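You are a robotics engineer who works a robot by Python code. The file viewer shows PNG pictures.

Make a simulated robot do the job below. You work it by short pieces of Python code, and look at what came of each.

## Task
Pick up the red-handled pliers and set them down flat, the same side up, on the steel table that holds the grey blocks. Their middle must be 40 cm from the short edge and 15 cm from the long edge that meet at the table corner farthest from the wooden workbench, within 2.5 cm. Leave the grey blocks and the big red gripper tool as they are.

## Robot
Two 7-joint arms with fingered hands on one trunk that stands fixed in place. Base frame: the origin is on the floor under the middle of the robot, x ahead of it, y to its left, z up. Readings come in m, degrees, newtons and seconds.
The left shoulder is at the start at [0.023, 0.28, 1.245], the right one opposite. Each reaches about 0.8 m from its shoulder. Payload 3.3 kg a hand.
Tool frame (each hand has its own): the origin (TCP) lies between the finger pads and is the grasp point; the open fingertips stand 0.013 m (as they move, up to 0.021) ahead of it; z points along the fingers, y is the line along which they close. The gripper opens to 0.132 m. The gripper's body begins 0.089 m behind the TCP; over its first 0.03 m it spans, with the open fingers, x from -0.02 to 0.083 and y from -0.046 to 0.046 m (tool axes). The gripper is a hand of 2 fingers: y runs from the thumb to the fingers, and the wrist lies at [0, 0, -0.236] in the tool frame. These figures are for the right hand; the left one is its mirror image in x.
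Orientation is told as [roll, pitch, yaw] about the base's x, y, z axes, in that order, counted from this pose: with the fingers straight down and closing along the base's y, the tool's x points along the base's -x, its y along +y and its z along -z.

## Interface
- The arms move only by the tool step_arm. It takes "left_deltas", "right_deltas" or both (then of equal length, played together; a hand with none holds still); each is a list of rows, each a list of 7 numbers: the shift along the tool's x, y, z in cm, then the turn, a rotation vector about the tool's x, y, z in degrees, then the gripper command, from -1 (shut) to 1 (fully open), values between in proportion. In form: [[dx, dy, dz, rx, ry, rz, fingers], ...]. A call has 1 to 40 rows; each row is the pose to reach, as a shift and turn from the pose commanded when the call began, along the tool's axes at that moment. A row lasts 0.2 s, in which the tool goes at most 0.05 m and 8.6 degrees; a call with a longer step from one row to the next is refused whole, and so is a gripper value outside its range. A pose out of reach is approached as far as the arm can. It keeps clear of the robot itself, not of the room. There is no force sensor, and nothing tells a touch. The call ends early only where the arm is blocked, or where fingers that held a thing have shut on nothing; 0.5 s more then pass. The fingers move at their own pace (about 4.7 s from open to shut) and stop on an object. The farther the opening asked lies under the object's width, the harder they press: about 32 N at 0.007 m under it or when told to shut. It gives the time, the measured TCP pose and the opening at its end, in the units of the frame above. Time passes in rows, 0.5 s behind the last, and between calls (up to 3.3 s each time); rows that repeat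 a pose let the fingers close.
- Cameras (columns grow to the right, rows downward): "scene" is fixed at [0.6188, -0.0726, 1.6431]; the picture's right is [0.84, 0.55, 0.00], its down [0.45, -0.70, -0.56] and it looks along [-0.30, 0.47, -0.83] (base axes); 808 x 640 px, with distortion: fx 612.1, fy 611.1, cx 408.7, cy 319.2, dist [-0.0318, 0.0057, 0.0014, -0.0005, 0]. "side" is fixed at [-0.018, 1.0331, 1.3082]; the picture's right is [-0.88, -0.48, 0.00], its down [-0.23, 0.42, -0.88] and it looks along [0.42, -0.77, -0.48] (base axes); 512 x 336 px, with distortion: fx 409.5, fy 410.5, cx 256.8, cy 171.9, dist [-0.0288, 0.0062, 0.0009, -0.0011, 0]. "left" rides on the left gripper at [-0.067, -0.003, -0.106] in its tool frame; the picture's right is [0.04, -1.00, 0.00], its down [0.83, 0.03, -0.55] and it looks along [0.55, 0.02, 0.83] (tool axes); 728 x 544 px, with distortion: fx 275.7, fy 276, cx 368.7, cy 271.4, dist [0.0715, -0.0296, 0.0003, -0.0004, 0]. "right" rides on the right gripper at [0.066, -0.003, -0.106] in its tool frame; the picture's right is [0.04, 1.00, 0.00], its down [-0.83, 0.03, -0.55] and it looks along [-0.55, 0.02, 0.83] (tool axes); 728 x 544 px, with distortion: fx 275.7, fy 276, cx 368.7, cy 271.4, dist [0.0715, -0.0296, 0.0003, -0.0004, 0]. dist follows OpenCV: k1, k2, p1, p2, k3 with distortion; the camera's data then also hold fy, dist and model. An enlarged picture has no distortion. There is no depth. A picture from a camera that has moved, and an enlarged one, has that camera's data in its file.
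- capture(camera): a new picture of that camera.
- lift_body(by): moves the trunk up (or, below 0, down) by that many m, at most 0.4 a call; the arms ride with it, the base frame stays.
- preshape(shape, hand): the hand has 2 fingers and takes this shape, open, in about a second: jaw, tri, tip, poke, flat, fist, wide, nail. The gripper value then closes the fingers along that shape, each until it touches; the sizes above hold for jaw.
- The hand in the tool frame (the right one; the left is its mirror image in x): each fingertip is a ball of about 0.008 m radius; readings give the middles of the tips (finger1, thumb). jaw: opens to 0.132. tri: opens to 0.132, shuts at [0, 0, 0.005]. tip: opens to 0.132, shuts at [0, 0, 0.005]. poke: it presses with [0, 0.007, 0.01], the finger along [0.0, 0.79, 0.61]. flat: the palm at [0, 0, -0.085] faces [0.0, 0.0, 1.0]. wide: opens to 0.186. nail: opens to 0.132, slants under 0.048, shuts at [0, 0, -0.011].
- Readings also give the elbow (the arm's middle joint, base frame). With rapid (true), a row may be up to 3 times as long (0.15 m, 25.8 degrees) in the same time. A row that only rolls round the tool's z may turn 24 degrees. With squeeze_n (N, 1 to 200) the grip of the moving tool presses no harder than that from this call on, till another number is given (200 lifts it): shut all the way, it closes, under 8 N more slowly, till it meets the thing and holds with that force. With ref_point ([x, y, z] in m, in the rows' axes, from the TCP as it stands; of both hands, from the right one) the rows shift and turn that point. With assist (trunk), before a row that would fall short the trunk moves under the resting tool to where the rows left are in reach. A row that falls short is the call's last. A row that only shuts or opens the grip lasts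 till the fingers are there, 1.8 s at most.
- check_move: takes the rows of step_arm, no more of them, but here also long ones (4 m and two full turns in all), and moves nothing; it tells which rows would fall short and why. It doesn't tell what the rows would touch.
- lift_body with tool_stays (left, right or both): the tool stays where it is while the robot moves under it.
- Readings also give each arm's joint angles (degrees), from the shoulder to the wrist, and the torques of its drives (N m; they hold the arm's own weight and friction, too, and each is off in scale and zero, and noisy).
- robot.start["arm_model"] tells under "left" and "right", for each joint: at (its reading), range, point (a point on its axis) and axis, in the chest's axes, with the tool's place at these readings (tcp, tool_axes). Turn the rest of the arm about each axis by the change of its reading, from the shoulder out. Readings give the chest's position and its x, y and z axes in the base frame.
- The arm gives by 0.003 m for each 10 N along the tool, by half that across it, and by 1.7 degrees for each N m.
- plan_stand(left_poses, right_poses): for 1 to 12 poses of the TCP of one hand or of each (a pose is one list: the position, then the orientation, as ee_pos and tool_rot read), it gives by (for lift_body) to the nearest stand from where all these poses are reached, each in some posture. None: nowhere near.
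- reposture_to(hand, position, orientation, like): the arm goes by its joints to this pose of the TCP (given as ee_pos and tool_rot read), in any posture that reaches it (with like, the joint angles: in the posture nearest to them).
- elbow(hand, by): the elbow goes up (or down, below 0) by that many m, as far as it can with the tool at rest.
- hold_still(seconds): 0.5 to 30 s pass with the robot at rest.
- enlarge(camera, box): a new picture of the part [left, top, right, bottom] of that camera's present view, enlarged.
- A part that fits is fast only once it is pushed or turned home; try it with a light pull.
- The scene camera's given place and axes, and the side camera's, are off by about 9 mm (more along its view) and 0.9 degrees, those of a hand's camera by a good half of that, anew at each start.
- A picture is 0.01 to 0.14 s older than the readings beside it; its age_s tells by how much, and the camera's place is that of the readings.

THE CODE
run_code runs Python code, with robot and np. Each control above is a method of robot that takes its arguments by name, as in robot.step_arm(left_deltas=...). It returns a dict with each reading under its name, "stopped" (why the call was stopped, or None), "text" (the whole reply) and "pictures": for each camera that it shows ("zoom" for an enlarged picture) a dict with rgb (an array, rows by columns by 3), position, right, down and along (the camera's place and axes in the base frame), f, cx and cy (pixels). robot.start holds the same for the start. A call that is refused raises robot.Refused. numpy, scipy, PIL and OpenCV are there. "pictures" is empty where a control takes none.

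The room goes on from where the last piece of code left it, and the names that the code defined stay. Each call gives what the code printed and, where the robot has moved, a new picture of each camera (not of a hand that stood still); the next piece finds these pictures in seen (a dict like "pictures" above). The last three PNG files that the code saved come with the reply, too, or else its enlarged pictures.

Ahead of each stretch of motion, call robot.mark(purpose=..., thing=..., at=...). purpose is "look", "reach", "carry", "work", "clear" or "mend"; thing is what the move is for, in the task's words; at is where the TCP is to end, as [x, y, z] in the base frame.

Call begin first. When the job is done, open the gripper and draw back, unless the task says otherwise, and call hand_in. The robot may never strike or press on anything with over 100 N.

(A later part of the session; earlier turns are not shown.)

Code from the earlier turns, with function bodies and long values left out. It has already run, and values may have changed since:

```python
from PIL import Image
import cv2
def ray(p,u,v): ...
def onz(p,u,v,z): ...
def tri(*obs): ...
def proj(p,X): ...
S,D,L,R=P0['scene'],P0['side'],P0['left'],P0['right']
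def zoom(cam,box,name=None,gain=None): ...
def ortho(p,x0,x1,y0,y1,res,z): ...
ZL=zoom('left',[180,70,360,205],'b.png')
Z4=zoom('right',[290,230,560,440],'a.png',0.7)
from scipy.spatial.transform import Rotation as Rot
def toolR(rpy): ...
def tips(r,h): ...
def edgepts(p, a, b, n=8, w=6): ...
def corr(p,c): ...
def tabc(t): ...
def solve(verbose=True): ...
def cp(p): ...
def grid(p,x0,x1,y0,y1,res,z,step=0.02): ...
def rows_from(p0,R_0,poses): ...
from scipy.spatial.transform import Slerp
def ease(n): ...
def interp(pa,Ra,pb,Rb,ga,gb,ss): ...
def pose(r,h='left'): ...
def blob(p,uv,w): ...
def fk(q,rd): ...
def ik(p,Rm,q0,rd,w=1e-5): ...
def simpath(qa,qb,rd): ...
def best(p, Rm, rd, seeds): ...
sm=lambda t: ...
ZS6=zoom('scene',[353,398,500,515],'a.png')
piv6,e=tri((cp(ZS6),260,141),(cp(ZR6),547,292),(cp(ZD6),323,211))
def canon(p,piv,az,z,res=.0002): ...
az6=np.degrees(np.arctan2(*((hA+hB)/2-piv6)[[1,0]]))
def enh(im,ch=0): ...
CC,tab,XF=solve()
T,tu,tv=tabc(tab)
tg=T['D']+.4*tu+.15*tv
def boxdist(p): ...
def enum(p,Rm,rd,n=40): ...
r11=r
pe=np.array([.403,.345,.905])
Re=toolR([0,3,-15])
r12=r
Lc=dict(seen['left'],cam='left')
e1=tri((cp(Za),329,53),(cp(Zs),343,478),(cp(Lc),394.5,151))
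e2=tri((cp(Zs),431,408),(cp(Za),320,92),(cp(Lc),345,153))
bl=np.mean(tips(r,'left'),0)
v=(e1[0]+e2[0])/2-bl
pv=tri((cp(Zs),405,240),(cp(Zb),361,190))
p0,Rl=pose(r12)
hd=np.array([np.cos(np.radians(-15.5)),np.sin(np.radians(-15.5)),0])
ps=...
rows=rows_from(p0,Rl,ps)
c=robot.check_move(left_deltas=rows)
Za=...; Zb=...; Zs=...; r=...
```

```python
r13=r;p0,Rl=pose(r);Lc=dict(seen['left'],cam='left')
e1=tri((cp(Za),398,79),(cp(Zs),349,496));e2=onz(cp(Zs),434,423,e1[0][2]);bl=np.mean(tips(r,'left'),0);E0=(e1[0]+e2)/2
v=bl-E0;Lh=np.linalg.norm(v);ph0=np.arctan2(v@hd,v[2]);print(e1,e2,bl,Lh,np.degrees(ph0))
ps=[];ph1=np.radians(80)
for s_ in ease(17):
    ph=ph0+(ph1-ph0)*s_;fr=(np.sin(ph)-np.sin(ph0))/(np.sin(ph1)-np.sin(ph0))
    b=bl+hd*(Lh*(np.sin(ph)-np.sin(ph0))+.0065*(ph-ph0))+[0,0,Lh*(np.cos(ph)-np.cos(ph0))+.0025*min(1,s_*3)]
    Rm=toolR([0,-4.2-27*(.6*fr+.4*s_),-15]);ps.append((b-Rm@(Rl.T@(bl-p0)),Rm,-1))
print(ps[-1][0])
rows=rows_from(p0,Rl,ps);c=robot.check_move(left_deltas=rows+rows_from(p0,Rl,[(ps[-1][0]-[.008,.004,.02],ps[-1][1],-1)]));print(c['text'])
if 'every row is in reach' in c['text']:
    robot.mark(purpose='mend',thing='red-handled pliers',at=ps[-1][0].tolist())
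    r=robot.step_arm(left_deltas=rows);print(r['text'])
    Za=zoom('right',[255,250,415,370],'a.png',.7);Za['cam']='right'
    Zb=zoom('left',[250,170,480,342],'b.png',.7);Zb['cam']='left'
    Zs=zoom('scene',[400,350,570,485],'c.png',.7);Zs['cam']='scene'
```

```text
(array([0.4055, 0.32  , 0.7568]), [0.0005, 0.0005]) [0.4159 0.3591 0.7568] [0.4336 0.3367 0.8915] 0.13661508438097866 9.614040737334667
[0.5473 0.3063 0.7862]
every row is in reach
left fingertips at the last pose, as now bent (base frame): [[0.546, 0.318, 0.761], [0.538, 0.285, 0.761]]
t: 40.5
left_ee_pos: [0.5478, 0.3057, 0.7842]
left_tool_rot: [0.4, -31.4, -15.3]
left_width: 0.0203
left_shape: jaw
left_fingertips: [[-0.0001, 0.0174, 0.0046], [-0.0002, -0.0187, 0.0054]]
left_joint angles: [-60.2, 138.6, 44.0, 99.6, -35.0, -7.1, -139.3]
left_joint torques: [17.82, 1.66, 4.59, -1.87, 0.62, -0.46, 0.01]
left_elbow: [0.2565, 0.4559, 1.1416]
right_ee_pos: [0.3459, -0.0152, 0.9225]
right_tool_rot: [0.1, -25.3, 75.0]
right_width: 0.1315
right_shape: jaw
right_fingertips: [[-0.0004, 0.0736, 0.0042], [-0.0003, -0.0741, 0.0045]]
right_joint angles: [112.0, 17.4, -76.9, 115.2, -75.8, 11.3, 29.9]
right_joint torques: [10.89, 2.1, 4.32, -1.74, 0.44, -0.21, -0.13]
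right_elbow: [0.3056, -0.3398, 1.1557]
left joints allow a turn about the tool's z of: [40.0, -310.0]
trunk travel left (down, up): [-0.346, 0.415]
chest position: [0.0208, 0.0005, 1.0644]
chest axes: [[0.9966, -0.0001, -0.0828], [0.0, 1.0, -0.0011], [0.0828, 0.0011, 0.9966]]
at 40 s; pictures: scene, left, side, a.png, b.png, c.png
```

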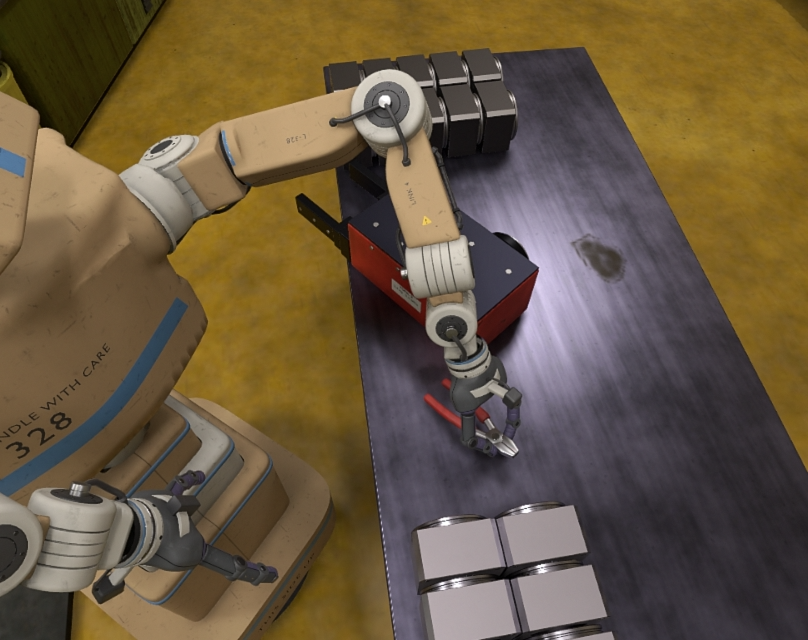

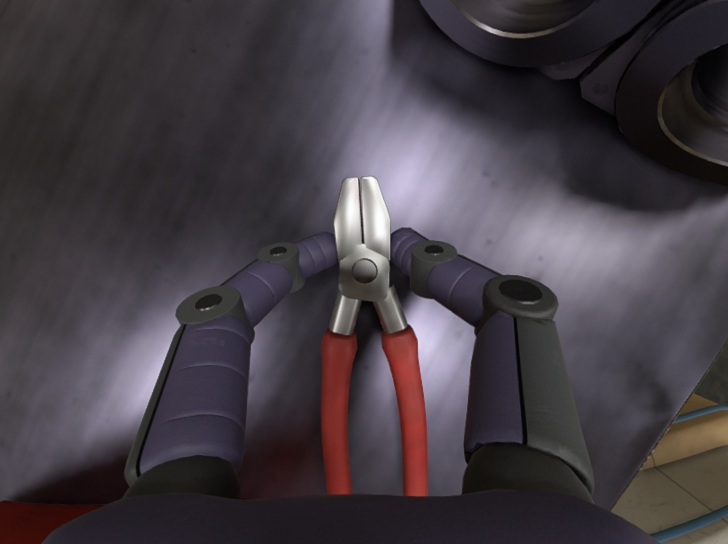

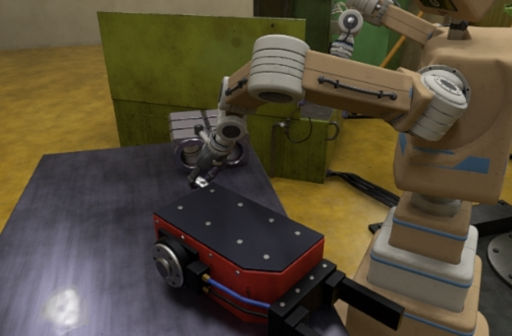

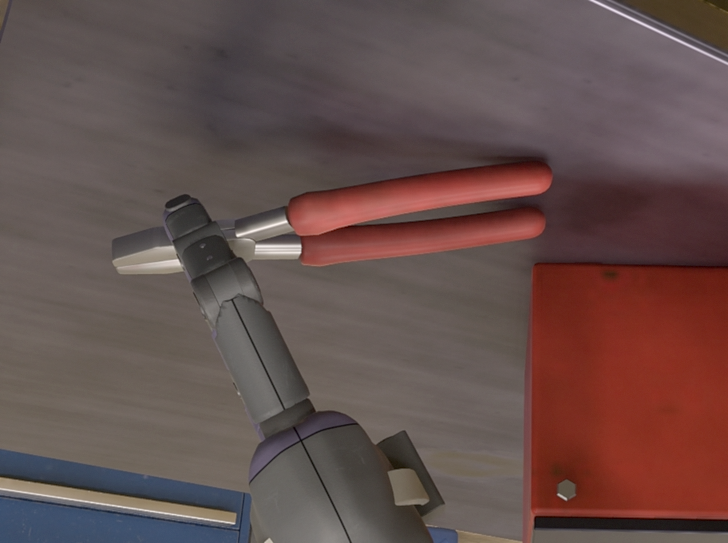

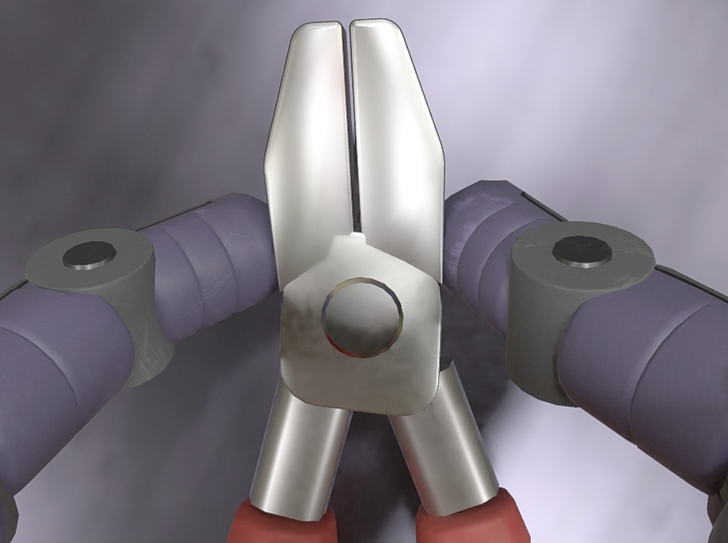

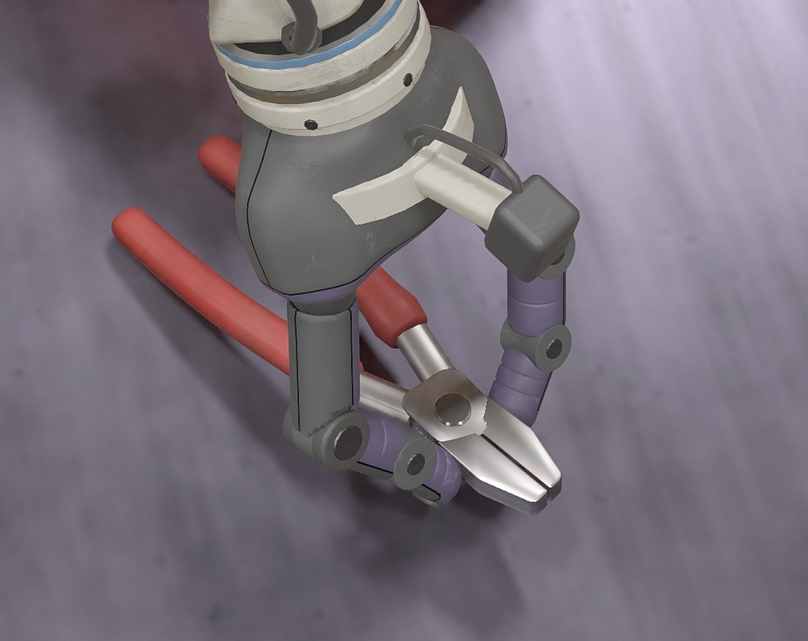

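```python
r14=r;p0,Rl=pose(r)
e1=tri((cp(Za),537,178),(cp(Zs),129,226));e2=tri((cp(Za),531,223),(cp(Zs),216,153));tp=tri((cp(Zs),552,488),(cp(Zb),346,21),(cp(Za),114,266))
bl=np.mean(tips(r,'left'),0);E=(e1[0]+e2[0])/2;a=(tp[0]-E)*[1,1,0];a/=np.linalg.norm(a)
mid=(tp[0]+E-.0065*a)/2;print(e1,e2,tp,bl,mid,tg)
d=(tg-mid)*[1,1,0]+[0,0,.7595-bl[2]];print(d)
assert np.linalg.norm(d[:2])<.03
robot.mark(purpose='carry',thing='red-handled pliers',at=(p0+d).tolist())
ps=[(p0+d*[sm(i/5),sm(i/5),sm(i/7)],Rl,-1) for i in range(1,8)]
r=robot.step_arm(left_deltas=rows_from(p0,Rl,ps));print(r['text'])
Za=zoom('right',[265,245,395,342],'a.png',.7);Za['cam']='right'
Zs=zoom('scene',[400,350,570,485],'c.png',.7);Zs['cam']='scene'
```

```text
(array([0.4139, 0.318 , 0.7568]), [0.0001, 0.0001]) (array([0.4244, 0.3578, 0.7567]), [0.0, 0.0]) (array([0.5784, 0.2982, 0.7905]), [0.0006, 0.0004, 0.0004]) [0.5503 0.3044 0.78  ] [0.4956 0.3189 0.7737] [0.4857 0.3139 0.7465]
[-0.0099 -0.005  -0.0205]
t: 42.2
left_ee_pos: [0.5375, 0.2991, 0.7646]
left_tool_rot: [0.3, -31.5, -15.4]
left_width: 0.0198
left_shape: jaw
left_fingertips: [[-0.0001, 0.0174, 0.0046], [0.0002, -0.0183, 0.0036]]
left_joint angles: [-63.0, 137.9, 44.7, 101.7, -34.2, -10.8, -139.4]
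left_joint torques: [14.61, 1.11, 3.38, -1.36, 0.06, 0.09, -0.01]
left_elbow: [0.2555, 0.4617, 1.1317]
right_ee_pos: [0.3458, -0.0154, 0.9225]
right_tool_rot: [0.1, -25.3, 75.0]
right_width: 0.1315
right_shape: jaw
right_fingertips: [[-0.0004, 0.0736, 0.0042], [-0.0003, -0.0741, 0.0045]]
right_joint angles: [112.2, 17.3, -76.8, 115.1, -75.9, 11.5, 30.0]
right_joint torques: [10.66, 1.76, 4.2, -2.0, 0.51, -0.22, -0.12]
right_elbow: [0.3067, -0.3397, 1.1523]
left joints allow a turn about the tool's z of: [40.0, -310.0]
trunk travel left (down, up): [-0.346, 0.415]
chest position: [0.0208, 0.0013, 1.063]
chest axes: [[0.9965, -0.0001, -0.0835], [0.0, 1.0, -0.0009], [0.0835, 0.0008, 0.9965]]
at 42 s; pictures: scene, left, side, a.png, c.png
```

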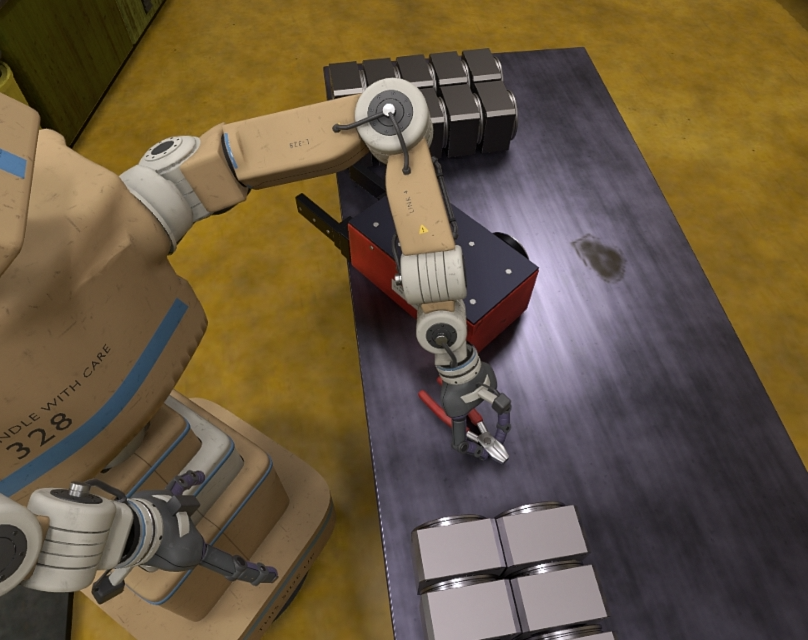

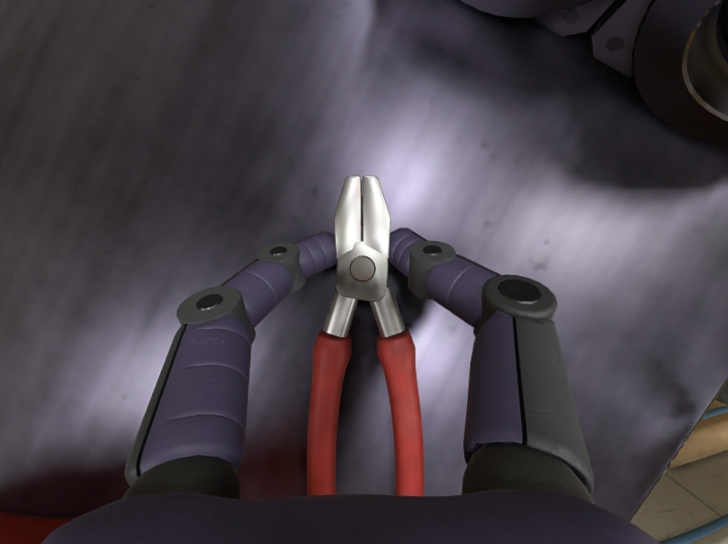

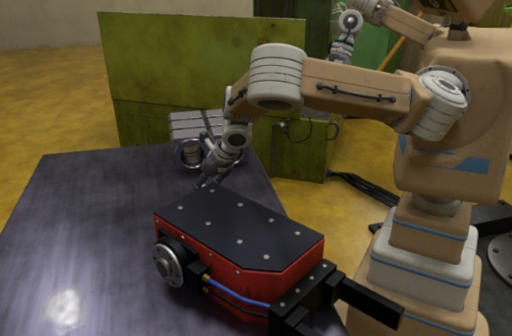

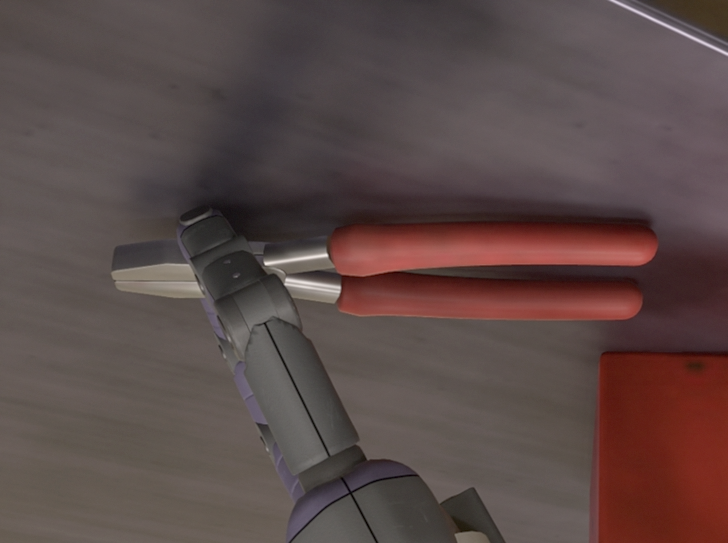

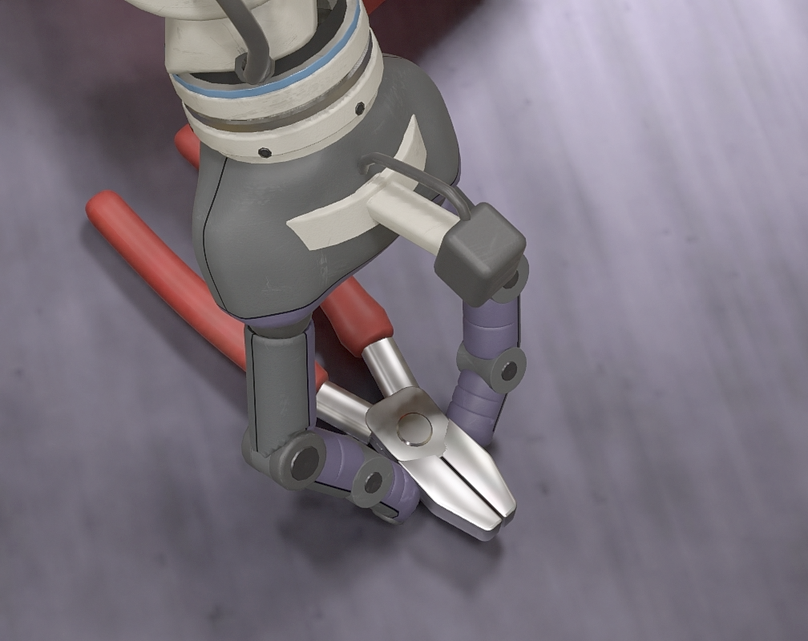

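```python
p0,Rl=pose(r);pe=np.array([.47,.335,.97]);Re=toolR([0,-25,-15]);g=2*.05/.132-1
ps=[(p0+[0,0,.001],Rl,g)]*5
sl=Slerp([0,1],Rot.from_matrix([Rl,Re]));n=11
for i in range(1,n+1):
    s_=sm((i-2)/(n-2));p=p0+(pe-p0)*s_;p[2]=p0[2]+.001+(pe[2]-p0[2])*sm(i/n);ps.append((p,sl(s_).as_matrix(),g if i<3 else 1))
rows=rows_from(p0,Rl,ps);c=robot.check_move(left_deltas=rows);print(c['text'])
if 'every row is in reach' in c['text']:
    robot.mark(purpose='clear',thing='red-handled pliers',at=pe.tolist())
    r=robot.step_arm(left_deltas=rows);print(r['text'])
    Za=zoom('right',[265,245,395,342],'a.png',.7);Za['cam']='right'
    Zs=zoom('scene',[390,355,545,478],'c.png');Zs['cam']='scene'
```

```text
every row is in reach
left fingertips at the last pose, as now bent (base frame): [[0.477, 0.353, 0.965], [0.468, 0.32, 0.966]]
t: 45.8
left_ee_pos: [0.4714, 0.3382, 0.9692]
left_tool_rot: [-0.4, -24.8, -14.8]
left_width: 0.1303
left_shape: jaw
left_fingertips: [[-0.0001, 0.0737, 0.0049], [0.0003, -0.0754, 0.0036]]
left_joint angles: [-27.3, 133.0, 48.2, 106.3, -63.2, 20.9, -137.5]
left_joint torques: [12.5, 5.89, 4.17, -2.95, 0.28, -0.1, 0.09]
left_elbow: [0.1664, 0.4779, 1.237]
right_ee_pos: [0.3459, -0.0152, 0.9224]
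right_tool_rot: [0.1, -25.3, 75.0]
right_width: 0.1315
right_shape: jaw
right_fingertips: [[-0.0004, 0.0736, 0.0042], [-0.0003, -0.0741, 0.0045]]
right_joint angles: [112.1, 17.4, -76.9, 115.0, -75.8, 11.5, 29.8]
right_joint torques: [11.18, 2.04, 4.06, -2.3, 0.44, -0.25, -0.07]
right_elbow: [0.3067, -0.3397, 1.1523]
left joints allow a turn about the tool's z of: [40.0, -310.0]
trunk travel left (down, up): [-0.346, 0.415]
chest position: [0.0203, 0.0016, 1.0635]
chest axes: [[0.9966, -0.0001, -0.0828], [0.0, 1.0, -0.0011], [0.0828, 0.0011, 0.9966]]
at 46 s; pictures: scene, left, side, a.png, c.png
```

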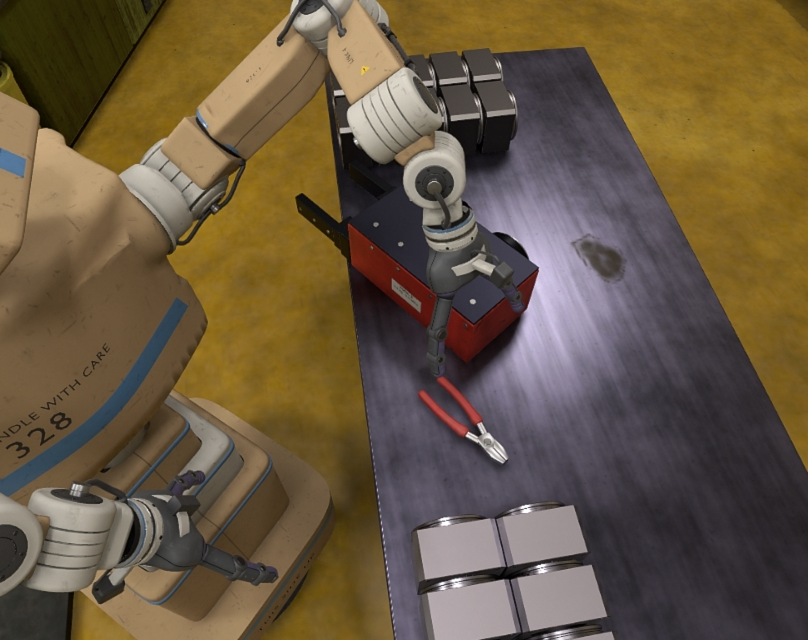

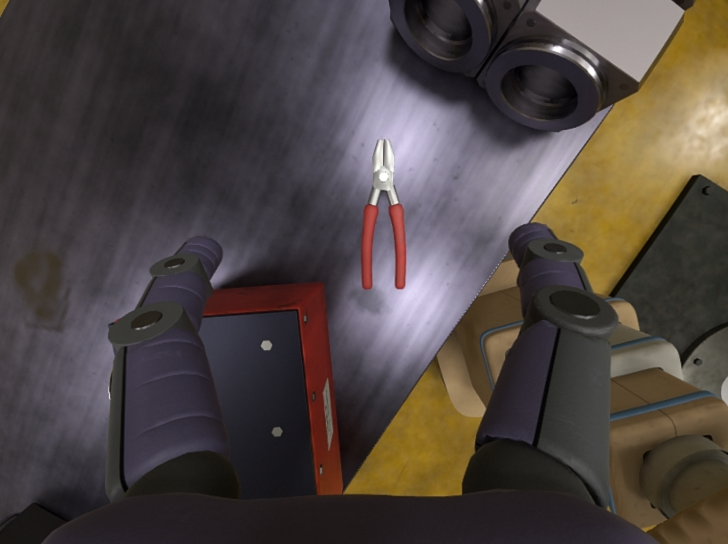

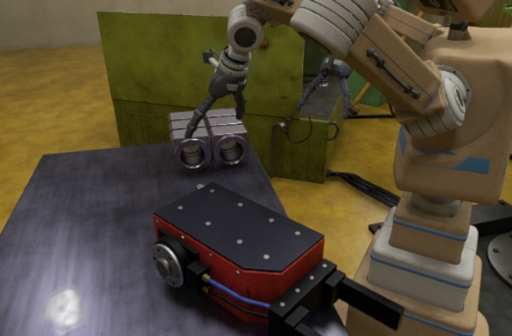

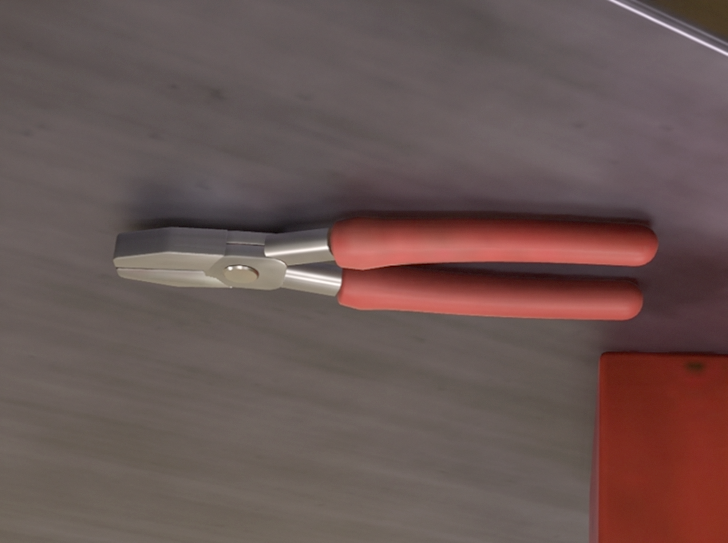

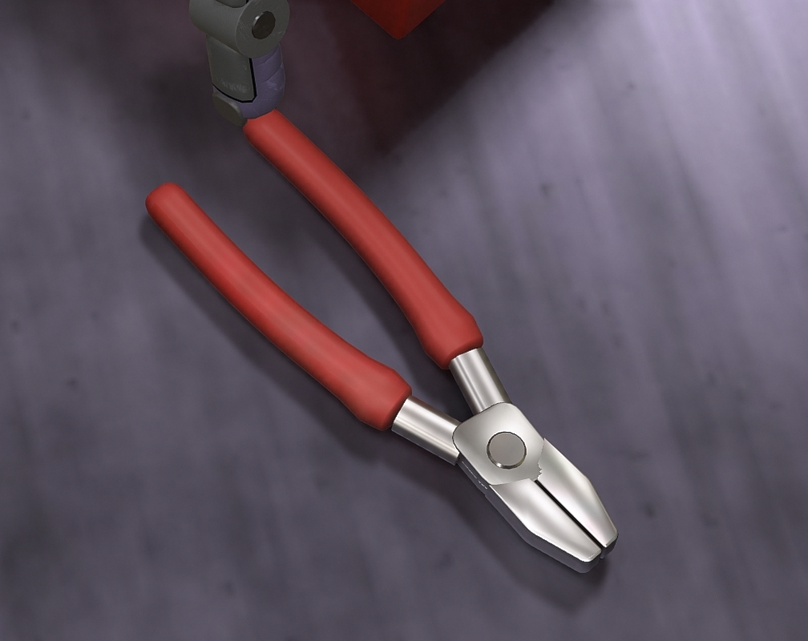

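```python
Lc=dict(seen['left'],cam='left');Sc=dict(seen['scene'],cam='scene')
pv=tri((cp(Za),240,273),(cp(Zs),507,449),(cp(Lc),383.5,176));tp=tri((cp(Za),114,267),(cp(Zs),605,548),(cp(Lc),383.5,139))
e1=tri((cp(Za),638,244),(cp(Zs),166,203));e2=tri((cp(Za),625,299),(cp(Zs),261,129))
E=(e1[0]+e2[0])/2;a=(tp[0]-E)*[1,1,0];a/=np.linalg.norm(a);mid=(tp[0]+E-.0065*a)/2
print(pv,tp,e1,e2);print('middle',mid,'from short edge',(mid-T['D'])@tu,'from long edge',(mid-T['D'])@tv)
Dz=onz(cp(Z4),87,167,.749);print('with the top at 0.749:',(mid-Dz)@tu,(mid-Dz)@tv)
azf=np.degrees(np.arctan2(-a[1],-a[0]))
Image.fromarray(np.hstack([canon(ZL,XF['piv'],77.8,.882),canon(ZS6,piv6,az6,.757),canon(Zs,pv[0],azf,.759)])).save('a.png')
Image.fromarray(cv2.addWeighted(S['rgb'],.5,Sc['rgb'],.5,0)).save('b.png')
```

```text
(array([0.5316, 0.3031, 0.7627]), [0.0001, 0.0007, 0.0007]) (array([0.5697, 0.2918, 0.7627]), [0.0007, 0.0006, 0.0004]) (array([0.4033, 0.3192, 0.756 ]), [0.0001, 0.0001]) (array([0.4147, 0.357 , 0.7565]), [0.0, 0.0])
middle [0.4862 0.3159 0.7595] from short edge 0.40114465641895386 from long edge 0.1517489297119208
with the top at 0.749: 0.39851494945448407 0.15260145254146185
at 46 s; pictures: a.png, b.png
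```

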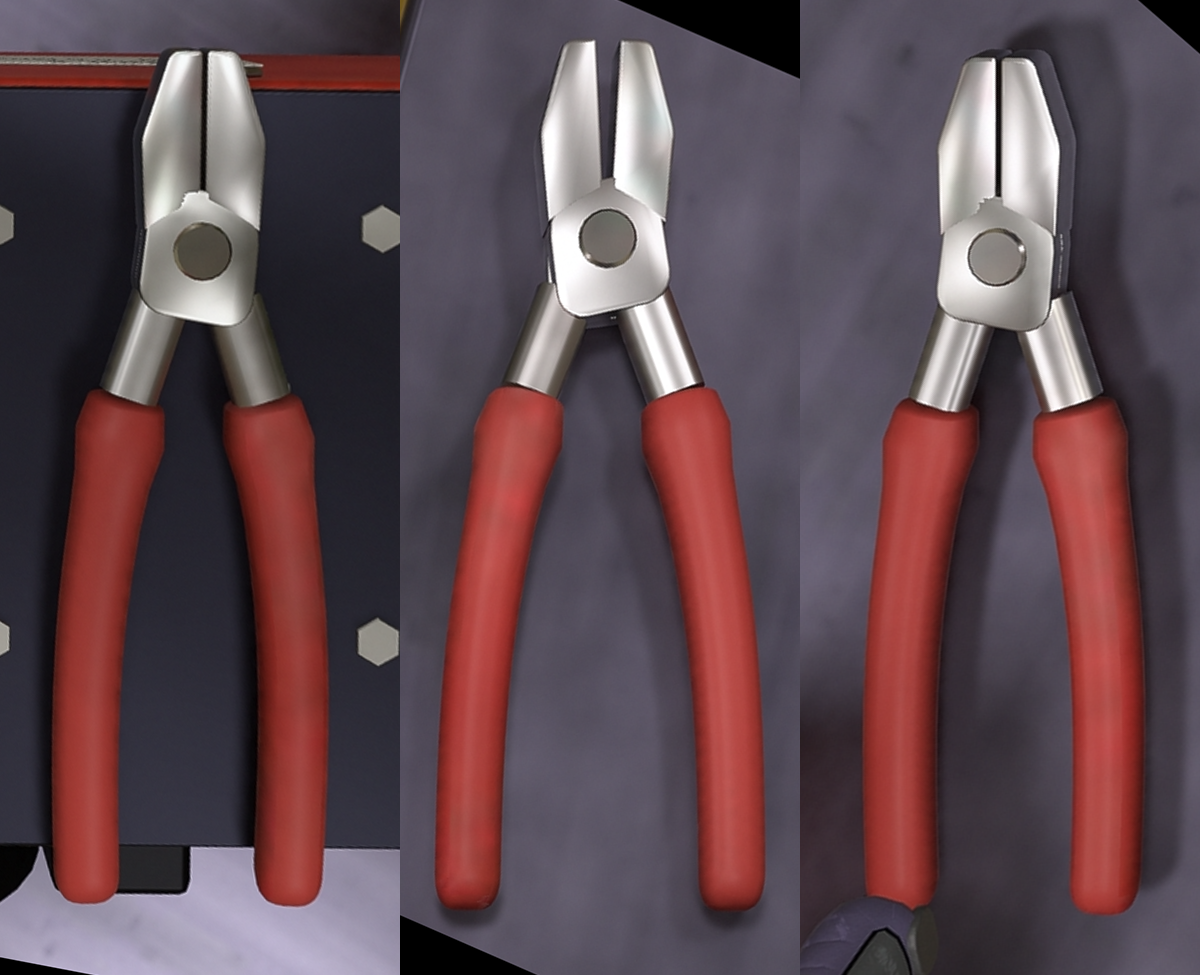

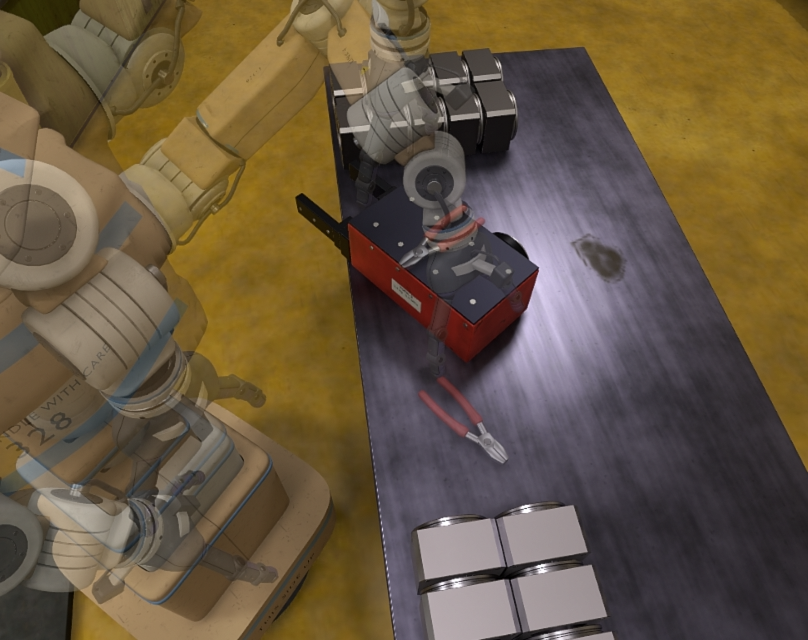

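Request:
hand_in()

```text
Handed in.
```

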